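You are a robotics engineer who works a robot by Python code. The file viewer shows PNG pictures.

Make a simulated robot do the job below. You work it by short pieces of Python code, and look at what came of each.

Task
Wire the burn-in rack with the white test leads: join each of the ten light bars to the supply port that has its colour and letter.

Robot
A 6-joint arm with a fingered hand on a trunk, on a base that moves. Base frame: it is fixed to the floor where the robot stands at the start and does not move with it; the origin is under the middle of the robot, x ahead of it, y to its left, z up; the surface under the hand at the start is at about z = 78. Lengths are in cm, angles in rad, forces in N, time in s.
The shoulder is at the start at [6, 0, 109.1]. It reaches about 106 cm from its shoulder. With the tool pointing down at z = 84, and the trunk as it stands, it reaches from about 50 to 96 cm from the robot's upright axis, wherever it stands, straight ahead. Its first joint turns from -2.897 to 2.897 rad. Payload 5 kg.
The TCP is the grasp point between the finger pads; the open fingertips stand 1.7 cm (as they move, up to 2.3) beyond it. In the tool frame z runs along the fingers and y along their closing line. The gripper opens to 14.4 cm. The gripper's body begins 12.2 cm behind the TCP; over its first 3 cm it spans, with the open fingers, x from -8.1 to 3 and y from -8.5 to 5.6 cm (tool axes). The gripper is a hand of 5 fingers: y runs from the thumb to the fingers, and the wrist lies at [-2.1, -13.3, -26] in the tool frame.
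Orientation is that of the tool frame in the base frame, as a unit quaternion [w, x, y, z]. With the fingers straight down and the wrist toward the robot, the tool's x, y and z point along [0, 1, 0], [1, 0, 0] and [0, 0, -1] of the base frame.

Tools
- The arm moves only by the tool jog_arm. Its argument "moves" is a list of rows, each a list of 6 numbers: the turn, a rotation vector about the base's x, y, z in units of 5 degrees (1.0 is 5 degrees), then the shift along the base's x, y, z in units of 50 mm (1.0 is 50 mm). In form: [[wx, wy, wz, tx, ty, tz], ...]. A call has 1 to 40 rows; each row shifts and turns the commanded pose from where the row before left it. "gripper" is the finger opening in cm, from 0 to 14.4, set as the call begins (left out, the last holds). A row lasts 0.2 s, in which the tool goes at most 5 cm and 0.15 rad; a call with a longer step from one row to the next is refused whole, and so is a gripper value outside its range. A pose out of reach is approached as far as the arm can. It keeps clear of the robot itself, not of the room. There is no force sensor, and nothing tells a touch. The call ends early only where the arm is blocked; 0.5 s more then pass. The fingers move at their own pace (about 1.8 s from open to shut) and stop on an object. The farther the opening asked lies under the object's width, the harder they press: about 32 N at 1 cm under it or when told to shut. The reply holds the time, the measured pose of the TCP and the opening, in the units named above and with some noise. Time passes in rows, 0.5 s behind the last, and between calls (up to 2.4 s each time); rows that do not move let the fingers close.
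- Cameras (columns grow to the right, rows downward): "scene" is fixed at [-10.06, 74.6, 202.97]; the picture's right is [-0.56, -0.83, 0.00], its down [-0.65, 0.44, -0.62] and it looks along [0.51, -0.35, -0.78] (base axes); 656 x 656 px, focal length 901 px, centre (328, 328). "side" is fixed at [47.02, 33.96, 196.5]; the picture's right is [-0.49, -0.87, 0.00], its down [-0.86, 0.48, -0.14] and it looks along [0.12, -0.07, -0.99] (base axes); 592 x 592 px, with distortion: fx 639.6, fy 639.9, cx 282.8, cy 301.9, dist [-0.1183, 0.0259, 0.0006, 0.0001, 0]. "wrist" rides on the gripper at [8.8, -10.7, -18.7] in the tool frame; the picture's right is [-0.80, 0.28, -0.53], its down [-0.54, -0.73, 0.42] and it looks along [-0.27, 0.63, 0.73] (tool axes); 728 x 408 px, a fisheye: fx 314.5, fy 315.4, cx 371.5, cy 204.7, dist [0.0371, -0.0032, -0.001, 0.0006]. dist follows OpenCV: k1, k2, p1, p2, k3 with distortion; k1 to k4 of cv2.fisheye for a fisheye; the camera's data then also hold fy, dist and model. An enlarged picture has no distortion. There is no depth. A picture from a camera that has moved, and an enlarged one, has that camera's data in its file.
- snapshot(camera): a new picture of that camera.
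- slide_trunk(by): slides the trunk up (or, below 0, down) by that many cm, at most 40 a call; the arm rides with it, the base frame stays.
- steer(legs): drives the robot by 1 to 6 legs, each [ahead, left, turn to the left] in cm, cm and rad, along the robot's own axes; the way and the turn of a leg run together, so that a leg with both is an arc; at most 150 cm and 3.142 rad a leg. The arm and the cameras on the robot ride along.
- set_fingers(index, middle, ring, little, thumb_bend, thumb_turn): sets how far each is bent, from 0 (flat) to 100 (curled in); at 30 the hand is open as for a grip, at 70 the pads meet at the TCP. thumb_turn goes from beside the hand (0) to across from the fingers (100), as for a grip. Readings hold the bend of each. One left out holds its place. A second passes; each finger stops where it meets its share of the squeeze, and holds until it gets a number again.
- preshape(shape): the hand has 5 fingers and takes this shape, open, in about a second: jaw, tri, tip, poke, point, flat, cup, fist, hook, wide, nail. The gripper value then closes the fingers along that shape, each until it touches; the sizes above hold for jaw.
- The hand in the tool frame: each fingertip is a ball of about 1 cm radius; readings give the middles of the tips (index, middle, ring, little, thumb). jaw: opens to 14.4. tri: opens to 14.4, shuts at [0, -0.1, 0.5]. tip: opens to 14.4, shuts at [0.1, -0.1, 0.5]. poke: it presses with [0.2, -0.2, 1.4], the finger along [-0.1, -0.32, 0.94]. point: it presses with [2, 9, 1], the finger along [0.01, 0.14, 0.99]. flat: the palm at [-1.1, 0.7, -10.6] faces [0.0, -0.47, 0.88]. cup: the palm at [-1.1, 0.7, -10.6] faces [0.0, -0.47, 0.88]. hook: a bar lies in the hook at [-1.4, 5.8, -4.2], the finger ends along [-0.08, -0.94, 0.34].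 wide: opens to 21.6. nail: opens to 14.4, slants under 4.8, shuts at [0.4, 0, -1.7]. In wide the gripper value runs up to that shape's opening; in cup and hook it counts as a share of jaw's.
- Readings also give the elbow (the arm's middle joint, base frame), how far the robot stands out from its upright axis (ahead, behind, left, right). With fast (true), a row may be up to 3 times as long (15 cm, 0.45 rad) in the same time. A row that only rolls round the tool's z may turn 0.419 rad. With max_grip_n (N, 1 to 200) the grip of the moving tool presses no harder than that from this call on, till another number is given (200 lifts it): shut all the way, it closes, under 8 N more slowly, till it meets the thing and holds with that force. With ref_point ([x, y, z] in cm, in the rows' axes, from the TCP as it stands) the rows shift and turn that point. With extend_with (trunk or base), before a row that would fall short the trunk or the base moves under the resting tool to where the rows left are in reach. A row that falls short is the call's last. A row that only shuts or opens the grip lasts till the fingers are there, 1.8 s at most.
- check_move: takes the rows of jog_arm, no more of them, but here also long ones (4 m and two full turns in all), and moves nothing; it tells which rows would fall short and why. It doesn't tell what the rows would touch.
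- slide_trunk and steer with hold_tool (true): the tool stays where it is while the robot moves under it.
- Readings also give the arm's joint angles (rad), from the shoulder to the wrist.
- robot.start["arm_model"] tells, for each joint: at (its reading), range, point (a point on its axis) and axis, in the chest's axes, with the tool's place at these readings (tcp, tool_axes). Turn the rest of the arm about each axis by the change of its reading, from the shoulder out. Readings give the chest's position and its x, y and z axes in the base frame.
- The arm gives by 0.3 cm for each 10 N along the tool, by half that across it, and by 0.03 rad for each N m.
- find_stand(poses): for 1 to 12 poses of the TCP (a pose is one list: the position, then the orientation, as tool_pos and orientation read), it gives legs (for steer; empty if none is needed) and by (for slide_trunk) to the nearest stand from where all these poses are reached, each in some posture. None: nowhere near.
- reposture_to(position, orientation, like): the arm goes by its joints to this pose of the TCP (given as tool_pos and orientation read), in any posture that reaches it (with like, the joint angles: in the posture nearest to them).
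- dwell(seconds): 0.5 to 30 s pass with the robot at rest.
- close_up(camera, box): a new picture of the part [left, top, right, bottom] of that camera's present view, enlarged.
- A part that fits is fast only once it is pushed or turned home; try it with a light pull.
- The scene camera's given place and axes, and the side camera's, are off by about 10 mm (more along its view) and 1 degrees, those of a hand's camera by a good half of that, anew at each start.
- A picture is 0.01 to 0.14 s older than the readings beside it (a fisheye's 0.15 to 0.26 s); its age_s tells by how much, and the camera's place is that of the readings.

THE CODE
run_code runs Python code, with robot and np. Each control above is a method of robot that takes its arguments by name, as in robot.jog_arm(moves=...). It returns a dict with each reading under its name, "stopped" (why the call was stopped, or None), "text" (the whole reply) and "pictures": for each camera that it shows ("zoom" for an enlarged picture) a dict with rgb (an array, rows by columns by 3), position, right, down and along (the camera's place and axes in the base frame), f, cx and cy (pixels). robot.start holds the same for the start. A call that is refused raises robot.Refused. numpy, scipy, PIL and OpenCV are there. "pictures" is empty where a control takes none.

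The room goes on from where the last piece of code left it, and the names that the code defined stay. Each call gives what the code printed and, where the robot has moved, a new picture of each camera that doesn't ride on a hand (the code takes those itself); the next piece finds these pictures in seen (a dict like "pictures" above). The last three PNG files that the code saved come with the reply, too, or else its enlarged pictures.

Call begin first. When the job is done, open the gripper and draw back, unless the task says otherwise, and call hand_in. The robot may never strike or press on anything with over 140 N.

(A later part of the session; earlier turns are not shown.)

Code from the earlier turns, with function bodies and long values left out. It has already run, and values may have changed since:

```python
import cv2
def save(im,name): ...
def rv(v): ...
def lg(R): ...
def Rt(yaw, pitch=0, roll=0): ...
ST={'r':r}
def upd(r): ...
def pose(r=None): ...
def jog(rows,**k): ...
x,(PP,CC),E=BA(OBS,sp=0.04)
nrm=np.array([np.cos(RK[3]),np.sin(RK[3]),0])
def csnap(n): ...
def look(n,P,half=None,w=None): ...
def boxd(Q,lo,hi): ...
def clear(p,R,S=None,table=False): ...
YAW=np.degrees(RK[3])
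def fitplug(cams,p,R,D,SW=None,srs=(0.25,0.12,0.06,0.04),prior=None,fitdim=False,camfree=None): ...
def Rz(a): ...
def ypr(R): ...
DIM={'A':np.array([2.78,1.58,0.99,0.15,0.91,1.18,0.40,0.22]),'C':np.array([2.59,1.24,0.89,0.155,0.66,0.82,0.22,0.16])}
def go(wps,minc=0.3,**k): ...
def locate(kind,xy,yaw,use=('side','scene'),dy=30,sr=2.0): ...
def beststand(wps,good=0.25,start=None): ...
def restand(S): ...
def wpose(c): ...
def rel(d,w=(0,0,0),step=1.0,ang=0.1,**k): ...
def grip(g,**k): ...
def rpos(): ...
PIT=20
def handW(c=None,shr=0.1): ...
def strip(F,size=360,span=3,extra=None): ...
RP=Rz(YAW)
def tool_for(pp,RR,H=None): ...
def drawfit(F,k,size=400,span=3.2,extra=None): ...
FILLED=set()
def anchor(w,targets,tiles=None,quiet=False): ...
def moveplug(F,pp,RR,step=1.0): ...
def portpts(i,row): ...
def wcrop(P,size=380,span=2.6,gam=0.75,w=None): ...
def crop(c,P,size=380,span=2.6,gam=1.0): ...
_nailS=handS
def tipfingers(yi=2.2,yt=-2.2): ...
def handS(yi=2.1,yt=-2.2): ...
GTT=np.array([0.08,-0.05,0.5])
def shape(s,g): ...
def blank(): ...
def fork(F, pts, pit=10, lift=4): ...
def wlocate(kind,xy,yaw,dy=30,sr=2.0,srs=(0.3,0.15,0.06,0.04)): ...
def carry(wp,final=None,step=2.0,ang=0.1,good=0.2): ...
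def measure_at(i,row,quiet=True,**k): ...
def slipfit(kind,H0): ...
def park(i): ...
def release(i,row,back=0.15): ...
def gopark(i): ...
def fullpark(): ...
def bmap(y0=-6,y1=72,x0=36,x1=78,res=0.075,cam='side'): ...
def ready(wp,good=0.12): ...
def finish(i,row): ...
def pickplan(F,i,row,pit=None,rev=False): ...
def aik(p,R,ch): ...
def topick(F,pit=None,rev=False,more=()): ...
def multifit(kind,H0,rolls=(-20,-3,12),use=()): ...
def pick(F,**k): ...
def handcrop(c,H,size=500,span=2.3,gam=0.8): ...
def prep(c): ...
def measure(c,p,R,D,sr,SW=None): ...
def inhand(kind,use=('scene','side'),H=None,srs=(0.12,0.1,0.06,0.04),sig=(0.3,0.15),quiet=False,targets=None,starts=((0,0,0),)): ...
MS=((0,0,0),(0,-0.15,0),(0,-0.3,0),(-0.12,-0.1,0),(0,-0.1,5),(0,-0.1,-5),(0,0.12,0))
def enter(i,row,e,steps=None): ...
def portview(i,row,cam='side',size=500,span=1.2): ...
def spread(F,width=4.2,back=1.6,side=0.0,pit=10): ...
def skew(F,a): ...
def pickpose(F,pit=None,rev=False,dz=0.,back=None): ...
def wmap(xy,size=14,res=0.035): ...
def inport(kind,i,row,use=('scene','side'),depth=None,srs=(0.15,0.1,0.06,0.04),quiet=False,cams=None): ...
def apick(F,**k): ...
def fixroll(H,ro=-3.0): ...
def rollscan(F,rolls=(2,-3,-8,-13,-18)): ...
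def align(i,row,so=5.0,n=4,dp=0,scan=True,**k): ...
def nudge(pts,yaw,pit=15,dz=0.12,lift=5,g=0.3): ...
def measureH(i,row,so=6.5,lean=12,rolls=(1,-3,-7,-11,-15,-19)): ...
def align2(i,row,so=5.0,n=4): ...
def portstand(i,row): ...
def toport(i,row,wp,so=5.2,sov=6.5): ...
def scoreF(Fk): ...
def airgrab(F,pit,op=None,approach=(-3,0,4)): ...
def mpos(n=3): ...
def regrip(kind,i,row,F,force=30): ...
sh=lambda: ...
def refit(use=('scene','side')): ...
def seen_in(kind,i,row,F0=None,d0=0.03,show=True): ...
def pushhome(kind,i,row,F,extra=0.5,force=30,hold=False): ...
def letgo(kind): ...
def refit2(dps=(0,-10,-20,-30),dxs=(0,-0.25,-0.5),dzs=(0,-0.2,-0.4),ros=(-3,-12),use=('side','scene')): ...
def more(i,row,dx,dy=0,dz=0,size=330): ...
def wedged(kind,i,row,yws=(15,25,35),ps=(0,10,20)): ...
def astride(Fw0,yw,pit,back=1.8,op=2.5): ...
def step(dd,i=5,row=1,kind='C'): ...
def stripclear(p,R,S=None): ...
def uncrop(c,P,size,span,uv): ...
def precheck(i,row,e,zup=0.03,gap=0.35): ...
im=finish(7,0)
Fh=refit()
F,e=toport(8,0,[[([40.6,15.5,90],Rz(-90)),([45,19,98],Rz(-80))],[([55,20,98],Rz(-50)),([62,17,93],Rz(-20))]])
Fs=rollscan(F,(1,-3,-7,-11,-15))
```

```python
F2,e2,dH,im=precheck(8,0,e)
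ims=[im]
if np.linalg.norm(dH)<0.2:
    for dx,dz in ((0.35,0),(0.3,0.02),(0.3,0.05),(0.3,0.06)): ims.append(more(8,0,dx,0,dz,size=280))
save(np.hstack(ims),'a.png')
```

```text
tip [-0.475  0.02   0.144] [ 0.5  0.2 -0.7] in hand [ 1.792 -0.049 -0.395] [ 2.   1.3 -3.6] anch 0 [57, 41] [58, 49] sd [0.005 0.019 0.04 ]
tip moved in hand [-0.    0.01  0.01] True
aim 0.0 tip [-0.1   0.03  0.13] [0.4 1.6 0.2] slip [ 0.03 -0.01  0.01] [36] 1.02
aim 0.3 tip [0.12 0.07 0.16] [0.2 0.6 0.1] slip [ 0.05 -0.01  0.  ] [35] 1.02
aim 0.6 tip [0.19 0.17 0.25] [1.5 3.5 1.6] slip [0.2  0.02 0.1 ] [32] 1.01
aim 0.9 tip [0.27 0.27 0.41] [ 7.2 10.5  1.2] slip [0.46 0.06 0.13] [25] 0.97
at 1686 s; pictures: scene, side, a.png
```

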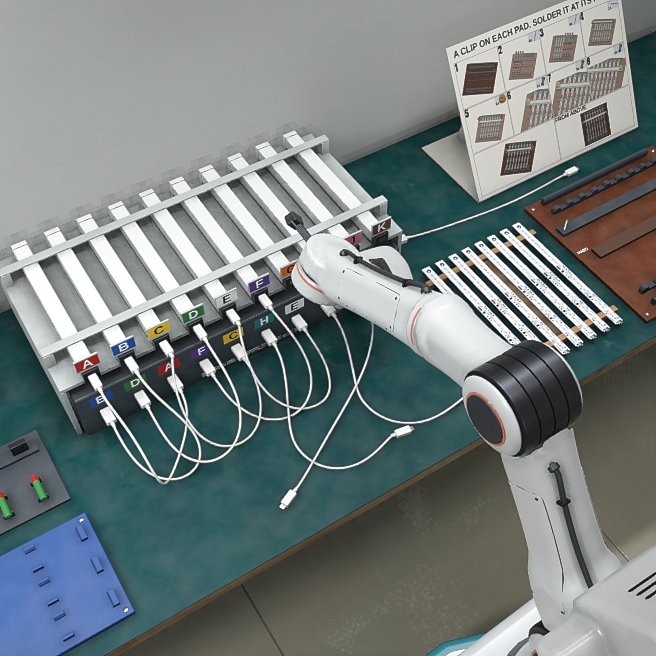

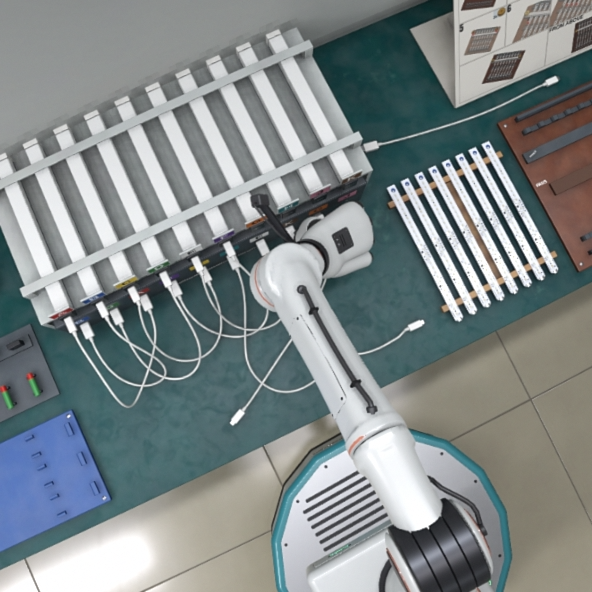

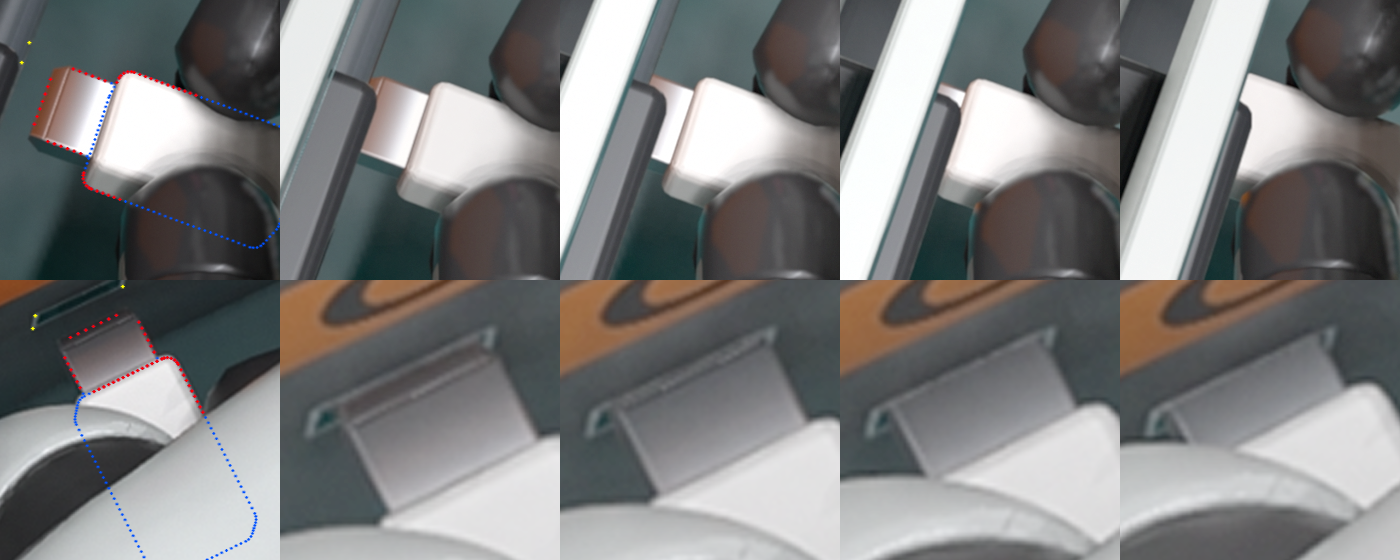

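```python
im=finish(8,0);save(im,'b.png');fullpark();save(bmap(-10,62,36,78,0.07),'a.png')
```

```text
port 8 0 front [-0.492  0.006  0.016] [ 0.1  0.3 -0.1] [110, 126] [111, 126]
regrip shift [0.12 0.07 0.14] [104] True
push [(0.25, 0.04), (0.5, 0.0), (0.75, 0.5), (0.99, 0.68)]
  plug [-0.307 -0.039 -0.   ] [-1.2 -3.2  0.8] [36, 23] w 0.93
  plug [ 0.028 -0.005  0.   ] [4.  1.5 0.4] [19, 17] w 0.93
last 1.19 0.66 side shift 0
port 8 0 front [-0.062  0.049 -0.064] [  1.4 -16.9   1. ] [27, 39] [28, 52]
at 1725 s; pictures: scene, side, b.png, a.png
```

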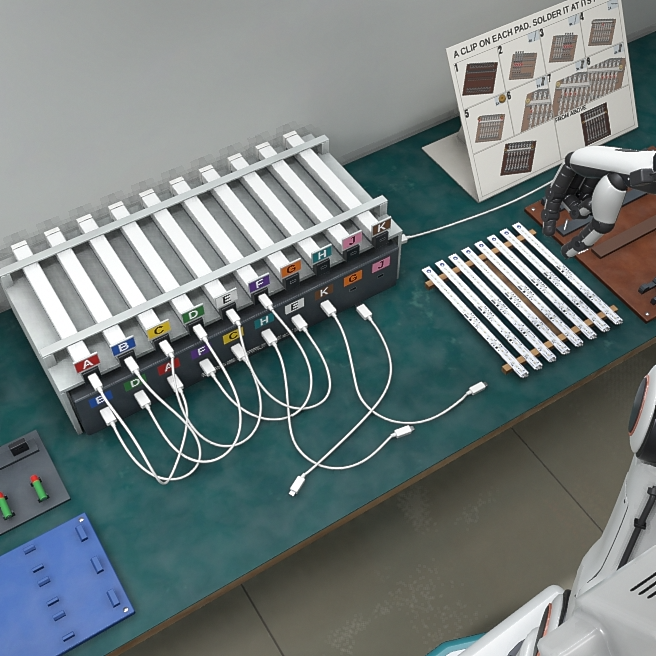

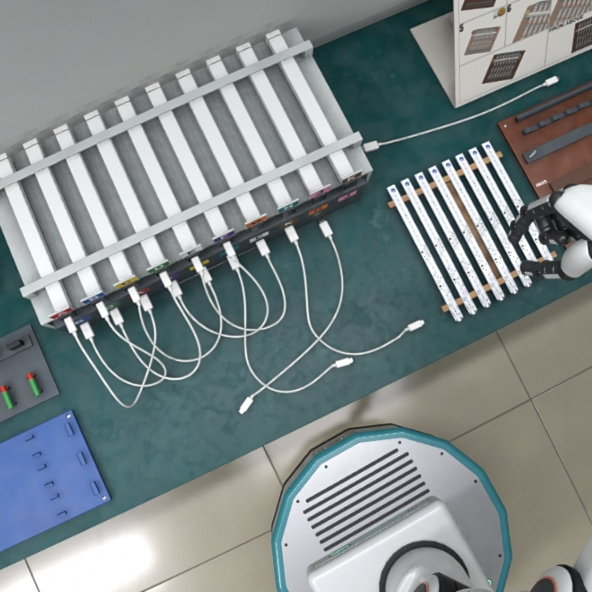

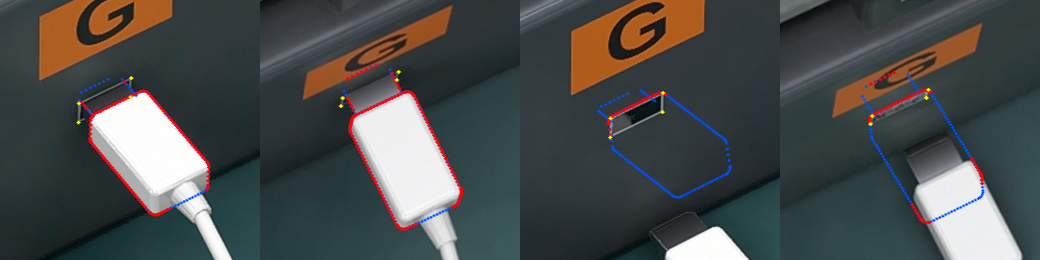

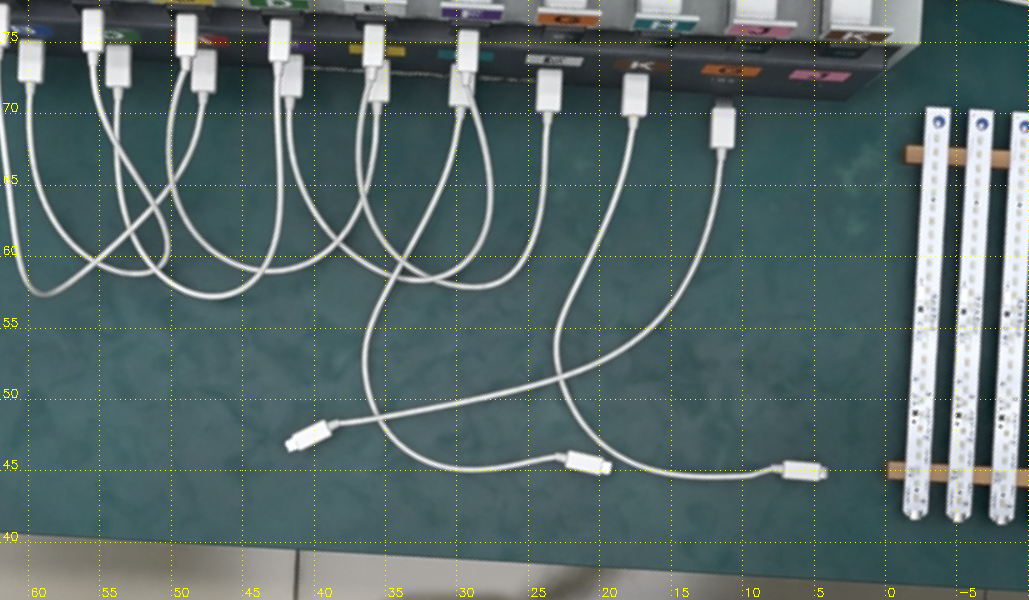

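```python
FILLED.discard((8,0))
save(cv2.resize(ST['ims'],None,fx=2,fy=2,interpolation=cv2.INTER_CUBIC),'c.png')
F=locate('A',(69,11.4),-3);F['kind']='A';save(strip(F,400,3.5),'a.png')
```

```text
[(0.94, array([68.93, 11.47]), np.int64(-3)), (0.87, array([68.93, 11.47]), np.int64(-3))]
A front [70.386 11.368 78.389] [-2.4  0.2  0.2] [121, 122] [128, 124]
at 1725 s; pictures: c.png, a.png
```

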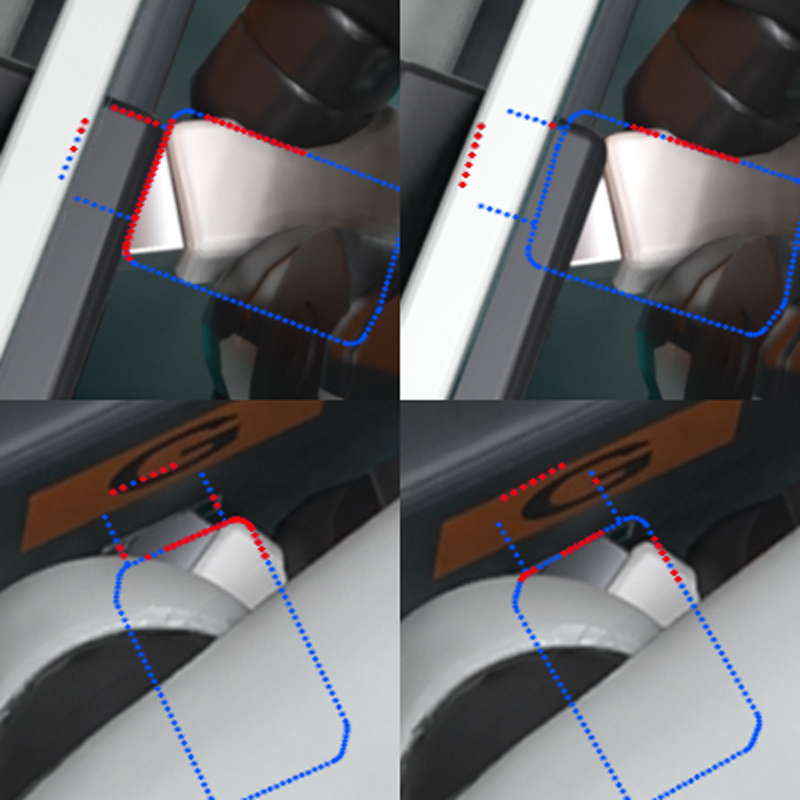

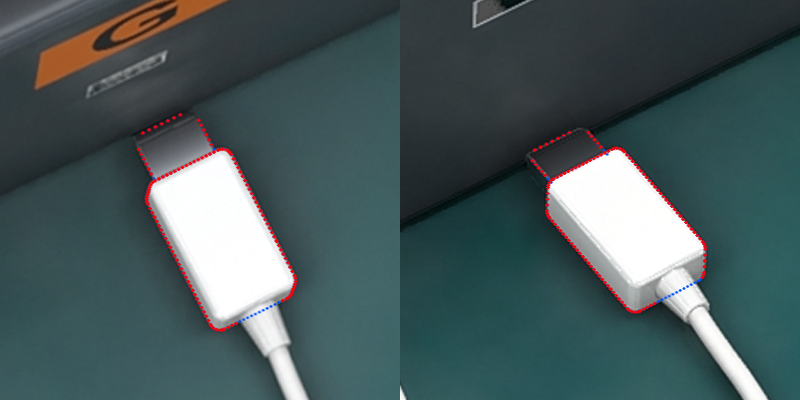

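```python
def segd(W,a,b):
    t=np.clip(((W-a)@(b-a))/((b-a)@(b-a)),0,1);return np.linalg.norm(W-a-t[:,None]*(b-a),axis=1)
def nbclear(p,R,i,row,S):
    W=p+S[:,:3]@R.T;Q=(W-PP[i,row])@RP;D=DIM['A' if row==0 else 'C']
    body=boxd(Q,np.array([-D[0],-D[1]/2,-D[2]/2]),np.array([0,D[1]/2,D[2]/2]))-S[:,3]
    rel_=segd(Q,np.array([-D[0],0,0]),np.array([-D[0]-0.9,0,0]))-0.33-S[:,3]
    cab=segd(Q,np.array([-D[0]-0.9,0,0]),np.array([-D[0]-6,1.2,-2]))-0.17-S[:,3]
    return [round(float(v.min()),2) for v in (body,rel_,cab)]
Sn=_nailS(2.15,-2.25)
for pit in (20,28):
  for yo in (0,8,14):
    for back in (1.7,2.0):
        ST['yo']=yo;p1,R1=pickpose(F,pit,back=back);print(pit,yo,back,clear(p1,R1,Sn),nbclear(p1,R1,7,0,Sn))
ST['yo']=0
```

```text
20 0 1.7 (-0.13, 82) [-0.29, -0.66, -0.5]
20 0 2.0 (-0.02, 82) [-0.01, -0.53, -0.42]
20 8 1.7 (0.77, 82) [0.5, -0.04, -0.04]
20 8 2.0 (1.0, 82) [0.79, 0.18, 0.06]
20 14 1.7 (0.38, 5) [1.07, 0.54, 0.35]
20 14 2.0 (0.68, 5) [1.34, 0.74, 0.42]
28 0 1.7 (1.54, 0) [0.12, -0.4, -0.38]
28 0 2.0 (1.84, 0) [0.41, -0.19, -0.3]
28 8 1.7 (0.92, 5) [0.87, 0.38, 0.14]
28 8 2.0 (1.22, 5) [1.13, 0.58, 0.23]
28 14 1.7 (0.43, 5) [1.41, 0.93, 0.55]
28 14 2.0 (0.73, 5) [1.67, 1.15, 0.61]
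at 1725 s; pictures: none, as the robot has not moved
```

```python
ST['yo']=12
try:
    print([(dz,clear(*pickpose(F,24,dz=dz,back=1.9),Sn)[0],nbclear(*pickpose(F,24,dz=dz,back=1.9),7,0,Sn)) for dz in (0,1.5,3,5)])
    p1,R1=pickpose(F,24,dz=5,back=1.9)
    wp=[(np.array([56,8,98.]),Rt(30,PIT)),(p1+[-6,-1,4],R1)];ready(wp+[pickpose(F,24,back=1.9)],0.15);go(wp[:1]);shape('nail',2.5);go(wp[1:])
    Fh=pick(F,pit=24,back=1.9,force=17,op=2.5,lift=2.0)
finally: ST['yo']=0
rel(-nrm*5+[0,-0.5,1.5],step=0.8);print(ST['r']['grip_width'])
Fh=refit2(dps=(0,-5),dxs=(0,0.25),dzs=(0,-0.2),ros=(-3,-10));save(strip(Fh,350,2.5),'a.png')
```

```text
[(0, 0.76, [1.23, 0.68, 0.37]), (1.5, 0.76, [0.83, 0.46, 0.44]), (3, 0.76, [0.65, 0.35, 0.49]), (5, 0.76, [1.25, 1.29, 1.45])]
hover fit [0.023 0.077 0.067] [-2.1  0.6 -0.3] [92] [92]
down: aim 77.52 read 77.68 77.56
width 1.35 1.18
in hand [ 1.802  0.002 -0.388] ypr [-4.1 -3.4 -3.6] pinch [-1.849 -0.166  0.619] [70] [72]
refit [ 1.811 -0.018 -0.421] [-2.7  3.  -3. ] [70] [72]
1.18
refit [ 1.804  0.048 -0.365] [-4.8 -1.9 -3.7] [91, 76] [94, 93] 146
refit [ 1.802  0.05  -0.362] [-4.8 -2.  -3.4] [91, 76] [93, 93] 146
refit [ 1.802  0.05  -0.362] [-4.8 -1.9 -3.7] [91, 76] [94, 93] 146
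refit [ 1.802  0.05  -0.362] [-4.8 -2.1 -3.4] [90, 76] [92, 93] 145
at 1743 s; pictures: scene, side, a.png
```

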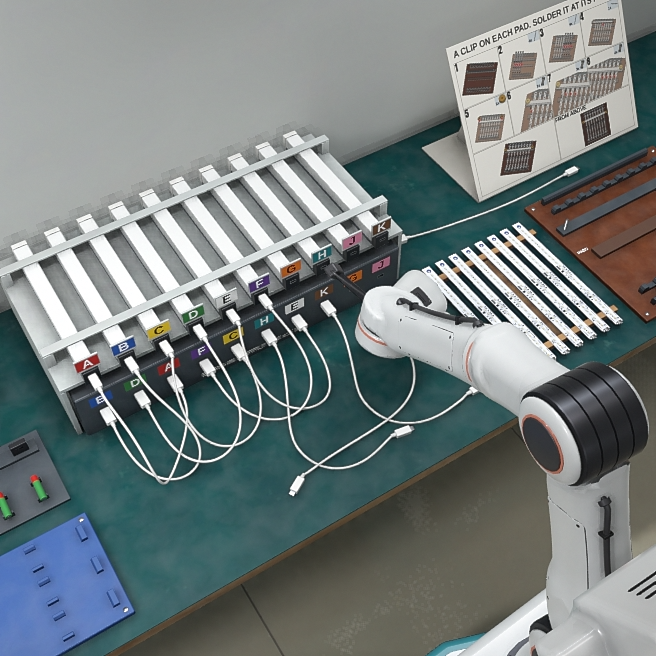

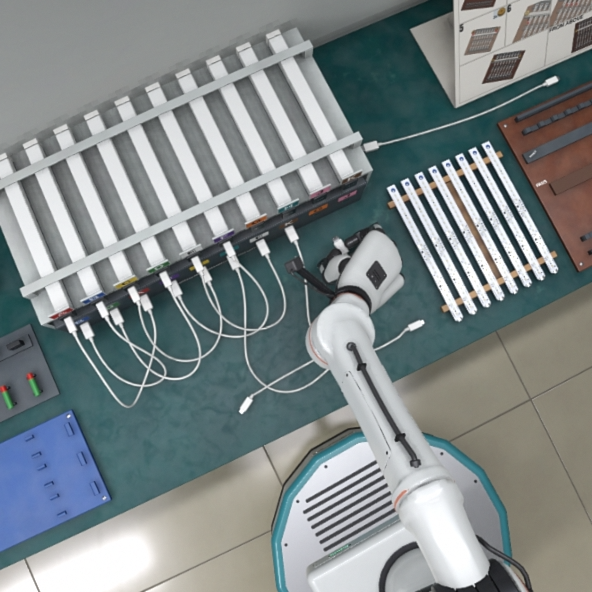

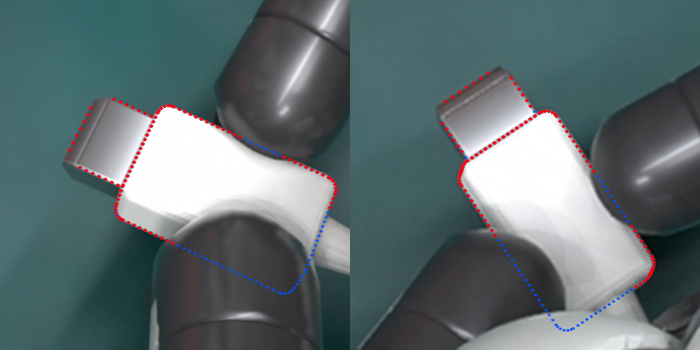

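```python
F,e=toport(8,0,[])
Fs=rollscan(F,(1,-3,-7,-11,-15));sc=[round(k['score']) for k in Fs];print(sc,ST['r']['grip_width'])
ro=ypr(Rt(0,PIT)@F['H'][1])[2]
if abs((1,-3,-7,-11,-15)[int(np.argmax(sc))]-ro)<4.5:
    F2,e2,dH,im=precheck(8,0,e);ims=[im]
    if np.linalg.norm(dH)<0.2:
        for dx,dz in ((0.35,0),(0.3,0.02),(0.3,0.05),(0.3,0.05)): ims.append(more(8,0,dx,0,dz,size=280))
    save(np.hstack(ims),'a.png')
```

```text
tip [-5.41  -0.106  0.985] [ 0.1 13.1  0.6] in hand [ 1.848  0.087 -0.336] [-4.9 -1.  -2.8] anch 3 [89, 63] [91, 69] sd [0.006 0.014 0.029]
rollscan [108, 129, 112, 100, 91, 84] [ 1.849  0.085 -0.341] [-4.8 -0.7 -2.9] [90, 63]
tip [-4.186  0.038 -0.088] [ 1.1  0.7 -0.3] in hand [ 1.875  0.038 -0.341] [-3.7 -0.1 -3.1] anch 4 [70, 68] [72, 70] sd [0.004 0.01  0.022]
tip [-4.323 -0.049  0.001] [-0.3 -0.4  0.1] in hand [ 1.869  0.046 -0.327] [-3.8 -0.4 -3.1] anch 4 [70, 67] [72, 70] sd [0.004 0.01  0.022]
[105, 117, 103, 101, 97] 1.04
tip [-0.345  0.043  0.025] [-0.3 -0.4 -0.7] in hand [ 1.872  0.053 -0.318] [-3.8 -0.4 -3.8] anch 2 [69, 57] [71, 60] sd [0.004 0.013 0.027]
tip moved in hand [ 0.01 -0.01 -0.01] True
aim 0.0 tip [-0.04  0.22  0.05] [-0.1  0.4 -0. ] slip [0.01 0.01 0.03] [48] 1.04
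aim 0.3 tip [0.13 0.22 0.3 ] [-0.1  0.6  0.1] slip [0.07 0.   0.01] [46] 1.03
aim 0.6 tip [0.25 0.14 0.21] [0.3 1.  0.2] slip [0.09 0.02 0.03] [42] 0.99
aim 0.9 tip [0.42 0.27 0.2 ] [1.1 0.4 0.2] slip [0.16 0.03 0.05] [39] 0.98
at 1754 s; pictures: scene, side, c.png, a.png
```

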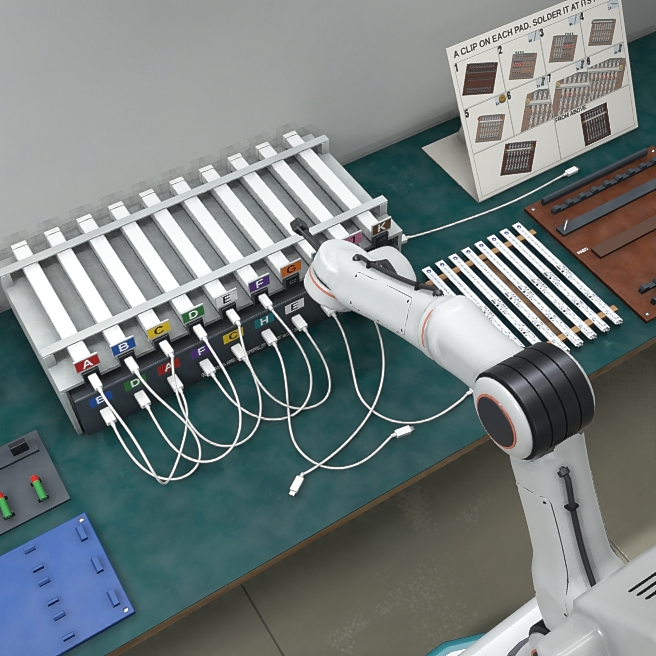

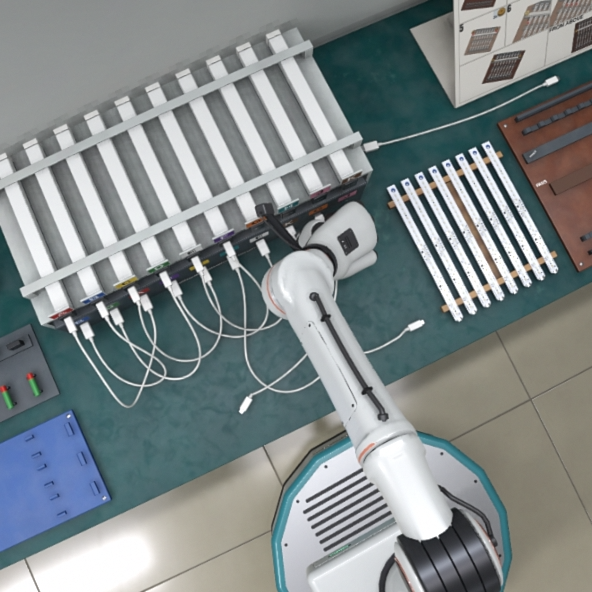

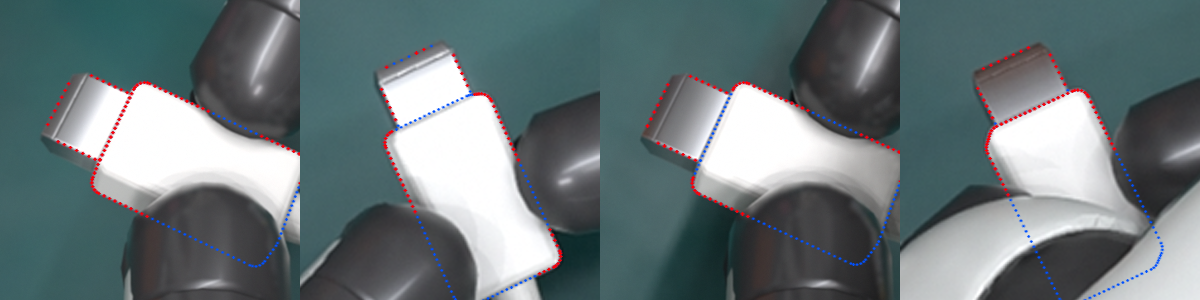

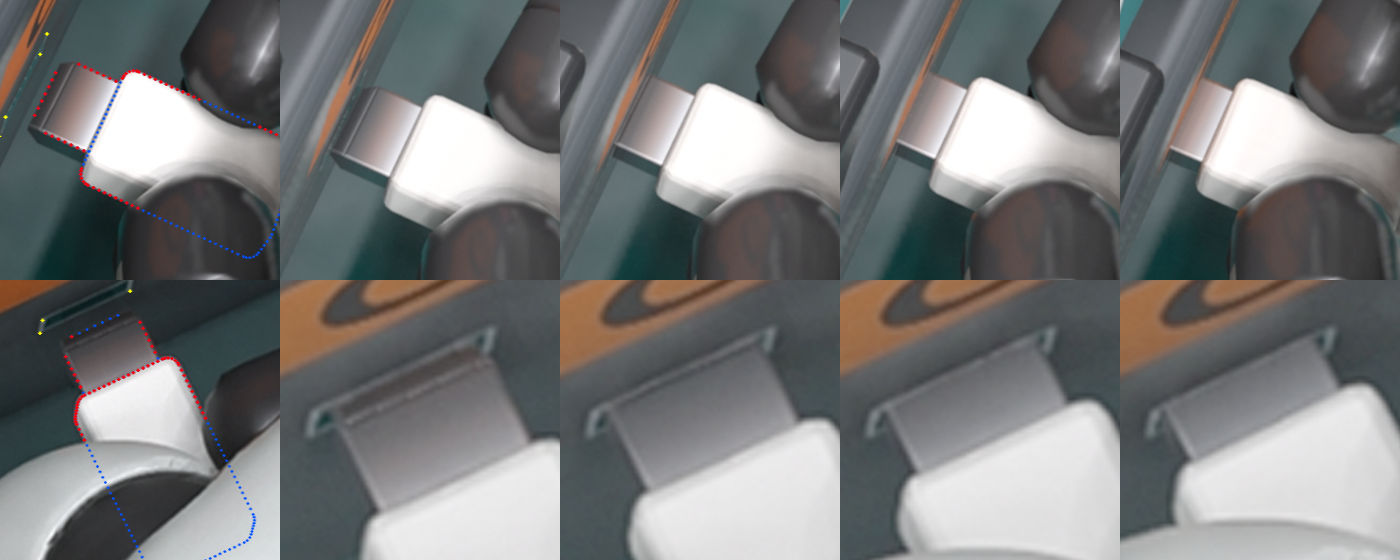

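```python
def track(kind,i,row,gap,yaw,show=True):
    P=PP[i,row];w=csnap('wrist');c=look('wrist',P-nrm*1.2,w=w);s=look('side',P-nrm*1.2);SW=handW(c);best=None
    for g in sorted({round(max(0.02,gap-a),2) for a in(0,0.2,0.45)}):
      for yw in (yaw,yaw+6,yaw-6,yaw+13):
        R=RP@Rz(yw);p=P+nrm*0.1-R[:,0]*(g+0.1)
        F=fitplug([c,s],p,R,DIM[kind],SW=SW,srs=(0.15,0.1,0.06,0.04),camfree=[0.08,0.01],prior=lambda pp,RR:np.r_[(RP.T@(pp-p))/[0.12,0.05,0.03],lg(R.T@RR)/[0.03,0.04,0.12]]);F['score']=scoreF(F)
        if best is None or F['score']>best['score']: best=F
    e=RP.T@(best['p']-P);a=ypr(RP.T@best['R']);ST['seen']=(e,a,best['n'])
    if show: print('  plug',e.round(2),a,best['n'],best['nt'],'w',ST['r']['grip_width'])
    return -e[0],a[0],best['n'],np.vstack([drawfit(best,k,200,2.2) for k in range(2)])
def regrip(kind,i,row,F,force=30,back=1.45,pit=25,left=0.15):
    D=DIM[kind];Ri=Rt(YAW+3,pit);Gq=F['p']-F['R'][:,0]*back;t=Gq-Ri@GTT
    wp=[(t+[0,0,5]-nrm*7,Ri),(t+[0,0,2.5]-nrm*1.0,Ri)]
    S=beststand(wp+[(t+nrm,Ri)],start=pose())
    if S[2]<0.15 and S[1]>S[2]+0.03: print('restand',S);restand(S[0])
    go(wp[:1]);shape('tip',D[1]+1.2);go(wp[1:],step=1.5);go([(t-nrm*0.1,Ri)],step=0.7,minc=0.05);upd(robot.dwell(seconds=0.5))
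    ds=[]
    for k in range(2):
        w=csnap('wrist');c=look('wrist',Gq,w=w);pt,Rt_=wpose(c)
        Fw=fitplug([c],F['p'],F['R'],D,SW=handW(c),prior=lambda p,R:np.r_[(p[2]-F['p'][2])/0.02,(p-F['p'])/0.12,lg(F['R'].T@R)/0.01],srs=(0.2,0.1,0.05))
        ft=np.array(ST['r']['fingertips']);mid=(ft[0]+ft[4])/2+[0,0.075,0];mid[[0,2]]=GTT[[0,2]]
        ok=Fw['n'][0]>35 and np.linalg.norm(Fw['p']-F['p'])<0.3
        ds.append((Fw['p'] if ok else F['p'])-F['R'][:,0]*back-(pt+Rt_@mid))
    d=np.mean(ds,0);d[2]=Gq[2]-0.04-(mpos(4)[2]+(Rt_@mid)[2])
    print('regrip shift',(RP.T@d).round(2),Fw['n'],ok)
    rel(d+RP[:,1]*left);grip(0,max_grip_n=force);r=jog([[0.]*6]*2)
    if r['grip_width']<0.25: raise RuntimeError('regrip empty')
def pushhome(kind,i,row,F,extra=0.6,force=30):
    gap0=max(0,-(RP.T@(F['p']-PP[i,row]))[0]);yaw=ypr(RP.T@F['R'])[0]
    regrip(kind,i,row,F,force);p0=mpos();x=0;y=0;m=0;ims=[];gap=gap0;good=0
    try:
        for it in range(14):
            gap,yaw,n,im=track(kind,i,row,gap,yaw);ims.append(im)
            if abs(yaw)>16 or sum(n)<40 or abs(y)>1.0: raise RuntimeError('plug askew or not seen; still holding')
            if gap<0.04 and abs(yaw)<1.8:
                good+=1
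                if good>1 or x-m>0.45: break
            dy=np.sign(yaw)*min(0.22,0.05+0.03*abs(yaw)) if abs(yaw)>=1.8 else 0
            dx=0 if (abs(yaw)>5 and gap>0.1) or x-m>0.5 or x>gap0+extra+0.2 else 0.2
            if dx==0 and dy==0:
                if gap>0.1 and x-m<0.7: dx=0.12
                else: break
            rel(RP@[dx,dy,0],step=0.1);x+=dx;y+=dy;m=float((mpos(2)-p0)@nrm);print('cmd',round(x,2),round(y,2),'hand',round(m,2))
    finally: ST['ims']=np.hstack(ims[-8:]);save(ST['ims'],'c.png');ST['push']=(p0,x,y)
    if gap>0.12: raise RuntimeError('not home; still holding')
    rel(-nrm*max(0,x-m-0.12),step=0.15);letgo(kind)
def finish(i,row):
    kind=ST['kind'];release(i,row);gopark(i);F=inport(kind,i,row,depth=None);im=strip(F,260,3,portpts(i,row));g=(RP.T@(F['p']-PP[i,row]))
    if sum(F['n'])<110 or abs(g[1])>0.15 or abs(g[2])>0.2: save(im,'b.png');raise RuntimeError('not seen in port')
    pushhome(kind,i,row,F);gopark(i);F=inport(kind,i,row,depth=None)
    if sum(F['n'])>150: FILLED.add((i,row))
    return np.hstack([im,strip(F,260,3,portpts(i,row))])
im=finish(8,0);save(im,'b.png')
```

```text
port 8 0 front [-0.471  0.034  0.023] [-0.3 -0.2 -0. ] [108, 119] [111, 125]
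regrip shift [-0.1  -0.03 -0.04] [116] True
  plug [-0.49  0.02 -0.  ] [1.3 1.6 0.3] [87, 72] [89, 85] w 1.02
cmd 0.2 0 hand 0.21
  plug [-0.35  0.01  0.  ] [1.9 2.6 0.5] [88, 52] [90, 66] w 1.02
cmd 0.4 0.11 hand 0.22
  plug [-0.48  0.   -0.01] [2.4 3.2 0.3] [69, 69] [72, 79] w 1.02
cmd 0.6 0.23 hand 0.32
  plug [-0.47  0.02  0.  ] [ 2.6  1.5 -0.3] [87, 66] [91, 75] w 1.01
cmd 0.8 0.36 hand 0.34
  plug [-0.44  0.02 -0.  ] [1.2 2.6 0.3] [70, 64] [73, 76] w 1.01
cmd 1.0 0.36 hand 0.71
  plug [-0.02  0.05 -0.01] [0.7 2.2 0.4] [84, 56] [84, 69] w 0.98
cmd 1.2 0.36 hand 0.86
  plug [ 0.03  0.05 -0.02] [0.8 2.8 0.5] [63, 61] [64, 70] w 0.98
port 8 0 front [0.024 0.049 0.016] [0.2 0.3 2.6] [106, 118] [106, 118]
at 1790 s; pictures: scene, side, c.png, b.png
```

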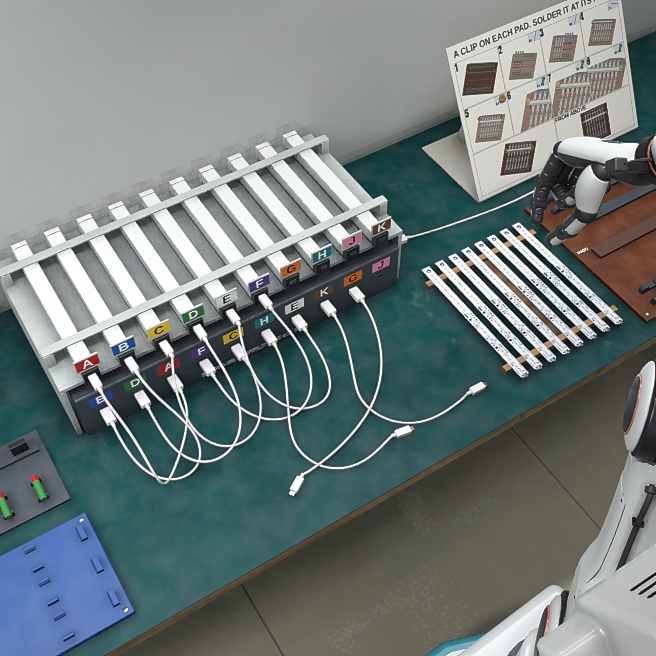

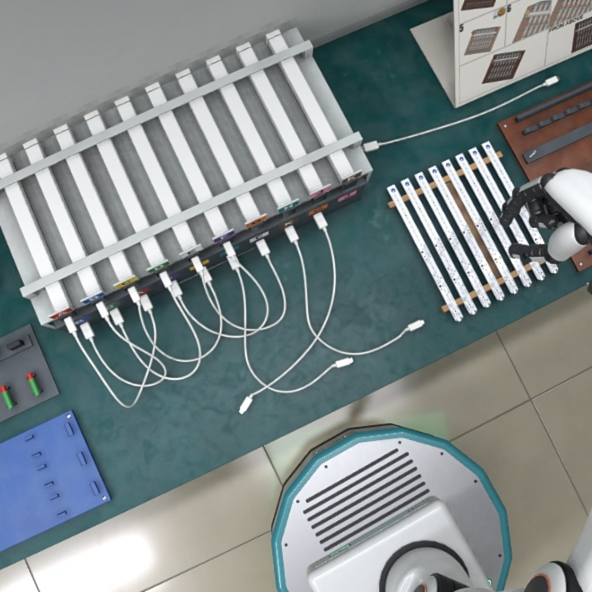

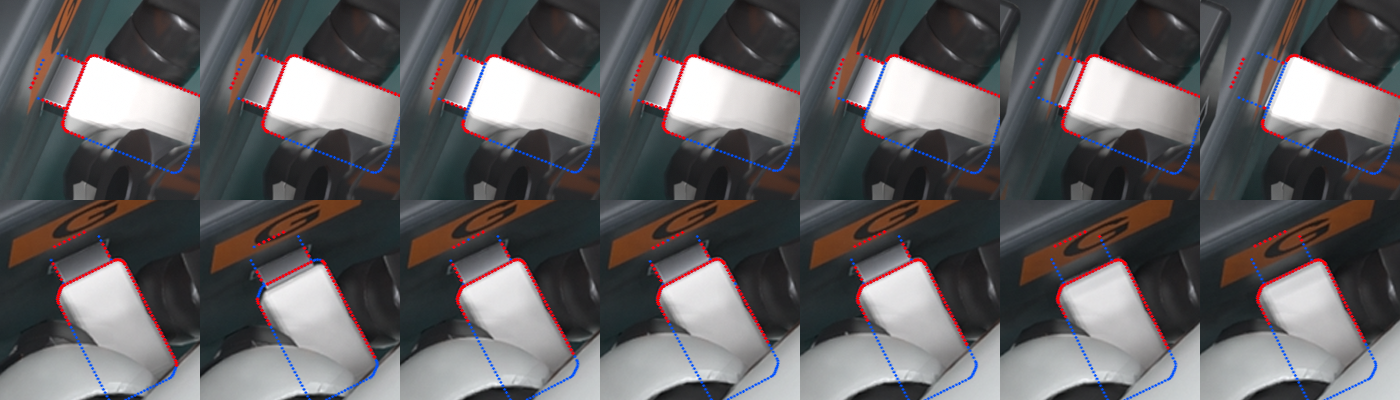

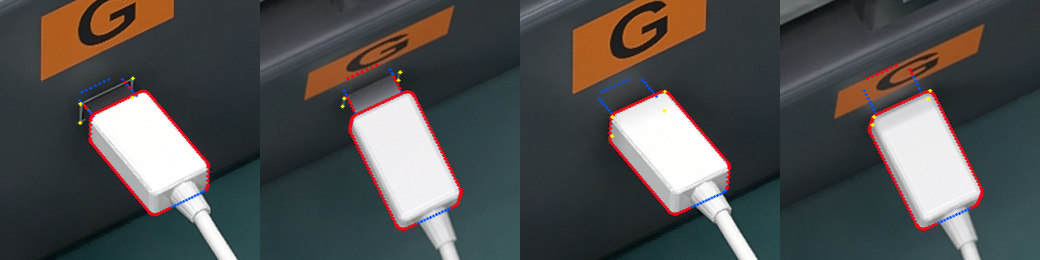

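```python
F=locate('C',(47.3,40.3),118);F['kind']='C'
topick(F);Fh=apick(F,force=12);print(ST['r']['grip_width'],rpos());Fh=refit()
save(strip(Fh,300,2.5),'a.png')
```

```text
[(0.92, array([47.58, 40.3 ]), np.int64(118)), (0.9, array([47.51, 40.37]), np.int64(118))]
C front [46.998 41.342 78.36 ] [118.9   0.    1.3] [112, 99] [112, 99]
skew 0 (14.98, 74)
hover fit [ 0.033 -0.07   0.013] [119.1   0.3   0. ] [73] [73]
down: aim 77.5 read 77.65 77.55
width 0.73 0.68
in hand [ 1.543 -0.186 -0.461] ypr [ 2.8  0.9 -2.9] pinch [-1.54  -0.149  0.774] [59, 53] [62, 56]
refit [ 1.522 -0.161 -0.412] [ 2.1 -0.8 -1.8] [59] [60]
0.68 [47.62 40.2  80.53]
refit [ 1.515 -0.16  -0.411] [ 2.5  0.1 -2.1] [59, 58, 78] [60, 59, 90] 182
at 1808 s; pictures: scene, side, a.png
```

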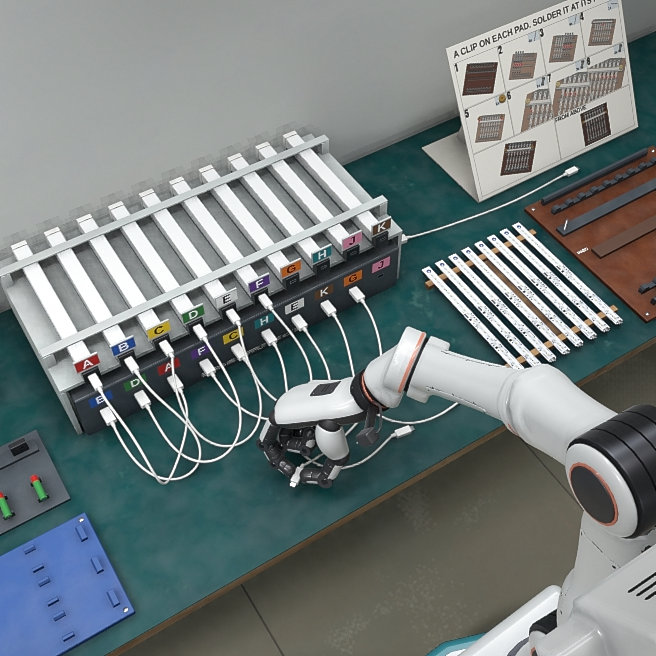

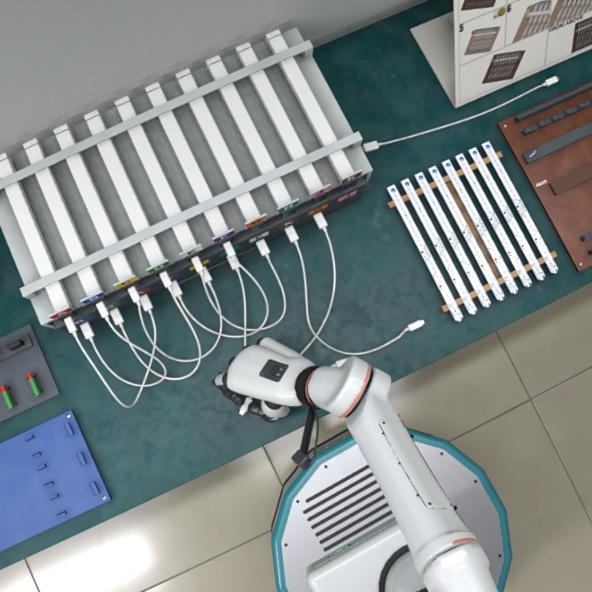

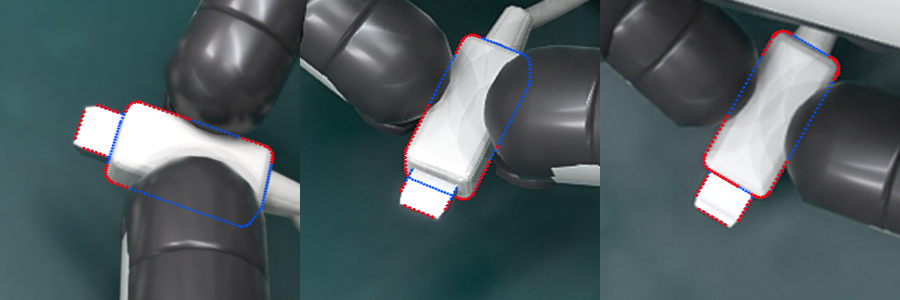

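```python
def measureH(i,row,so=6.5,lean=12,rolls=(1,-3,-7,-11,-15,-19)):
    lat=-2.6 if row else 0
    go([tool_for(PP[i,row]-so*nrm+RP[:,1]*lat+[0,0,0.9],RP@rv([0,-np.radians(lean),0]))],step=1)
    F,e,a=measure_at(i,row,starts=MS,sig=(0.2,np.array([0.1,0.1,0.08])))
    if len(F['n'])<2 or F['na']<1: save(strip(F,450,2.3),'a.png');raise RuntimeError('poor measurement')
    Fs=rollscan(F,rolls);Fb=max(Fs,key=lambda k:k['score']);print('rollscan',[round(k['score']) for k in Fs],Fb['H'][0],ypr(Rt(0,PIT)@Fb['H'][1]),Fb['n'])
    if min(Fb['n'])<35: save(strip(Fb,450,2.3),'a.png');raise RuntimeError('poor measurement')
    ST['H']=Fb['H'];return Fb
F,e=toport(6,1,[[([49,37,87],Rz(110)),([53,31,96],Rz(80))],[([58,26,99],Rz(40)),([63,23,98],Rz(5))]])
Fs=rollscan(F,(1,-3,-7,-11,-15));print([round(k['score']) for k in Fs],ST['r']['grip_width'])
```

```text
tip [-5.774 -2.587  0.618] [ 0.1  9.5 -4.6] in hand [ 1.417 -0.202 -0.07 ] [ 2.6 -2.1 -6.6] anch 3 [66, 73] [67, 89] sd [0.004 0.015 0.031]
rollscan [102, 115, 121, 120, 102, 86] [ 1.415 -0.2   -0.066] [ 2.7 -2.1 -7. ] [66, 74]
tip [-4.631  0.006  0.01 ] [ 1.5  0.4 -0.2] in hand [ 1.39  -0.24  -0.073] [ 4.4 -2.1 -7.2] anch 2 [62, 46] [64, 54] sd [0.004 0.009 0.024]
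[79, 85, 93, 91, 86] 0.5
at 1818 s; pictures: scene, side, c.png
```

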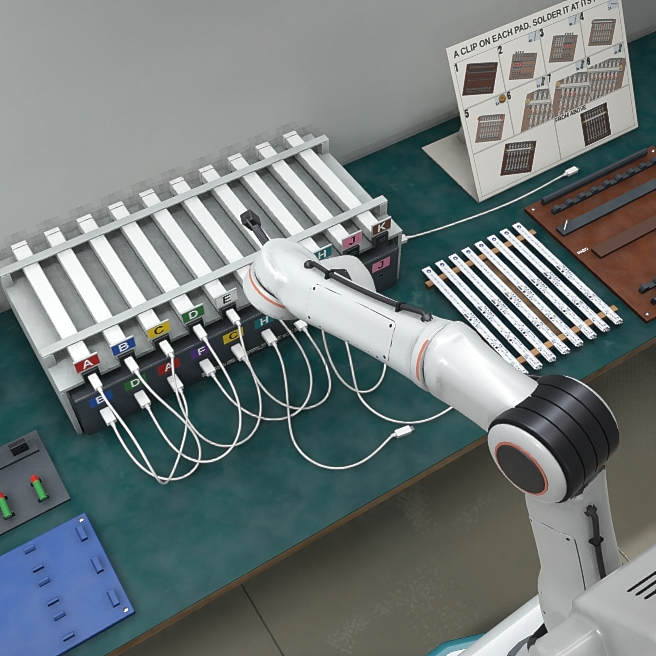

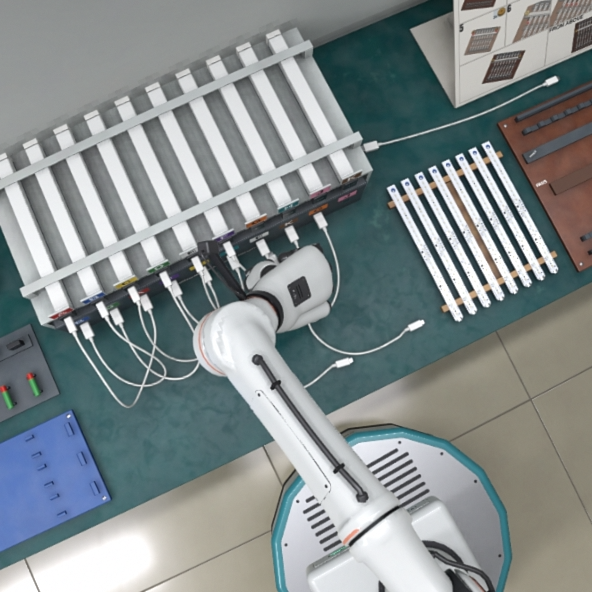

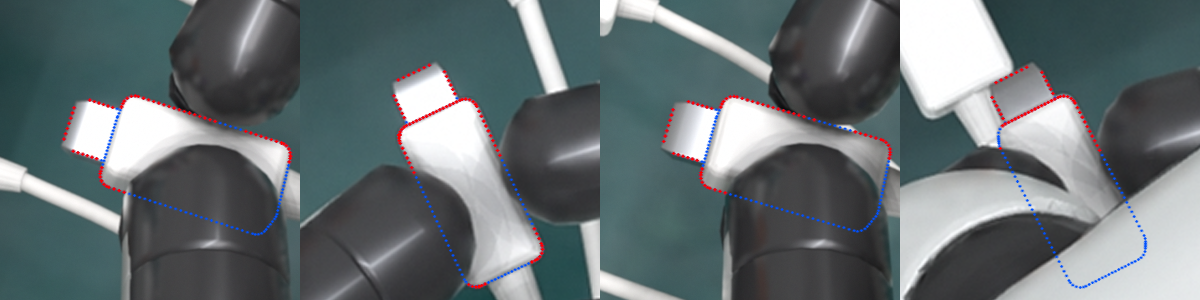

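```python
F2,e2,dH,im=precheck(6,1,e,zup=0.06);ims=[im]
if np.linalg.norm(dH)<0.15:
    for dx,dz in ((0.3,0),(0.15,0),(0.15,0.01)): ims.append(more(6,1,dx,0,dz,size=280))
save(np.hstack(ims),'a.png')
```

```text
tip [-0.256 -0.014  0.004] [ 1.6 -0.8 -0.5] in hand [ 1.365 -0.232 -0.031] [ 4.3 -3.4 -7.6] anch 0 [63, 46] [64, 52] sd [0.005 0.015 0.04 ]
tip moved in hand [-0.01  0.   -0.06] True
aim -0.05 tip [-0.12  0.06  0.08] [ 2.9  2.6 -1.3] slip [ 0.05 -0.02 -0.02] [59] 0.5
aim 0.1 tip [0.04 0.04 0.1 ] [ 2.1 -1.6 -0.1] slip [ 0.03 -0.    0.01] [44] 0.51
aim 0.25 tip [0.05 0.09 0.06] [ 2.1 -0.3 -0.1] slip [ 0.13 -0.01  0.05] [37] 0.51
at 1823 s; pictures: scene, side, a.png
```

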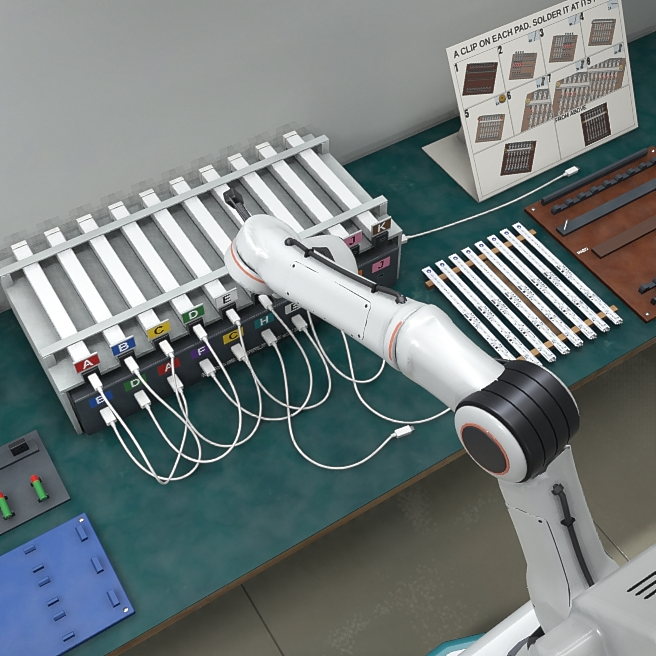

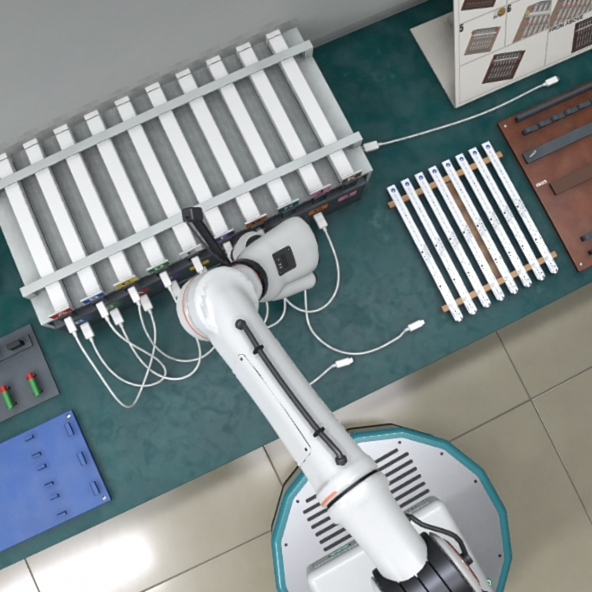

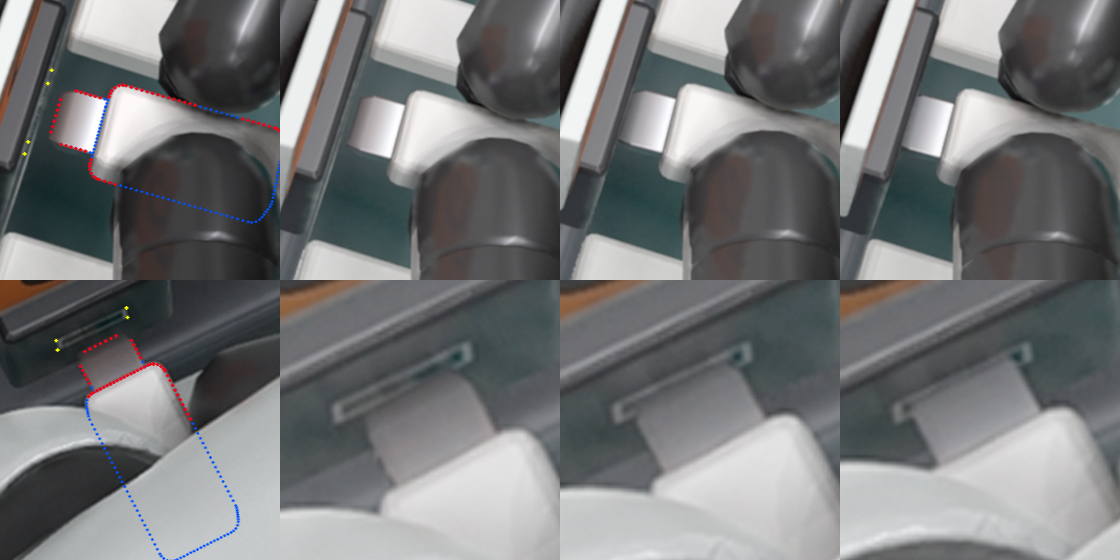

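```python
ims=[more(6,1,0.12,0,0.02,size=300),more(6,1,0.12,0,0.01,size=300)]
save(np.hstack(ims),'a.png')
```

```text
aim 0.37 tip [0.2  0.06 0.03] [ 1.8 -0.1  0.3] slip [0.23 0.   0.1 ] [29] 0.5
aim 0.49 tip [0.24 0.12 0.07] [1.6 2.2 0.8] slip [0.36 0.01 0.16] [35] 0.48
at 1825 s; pictures: scene, side, a.png
```

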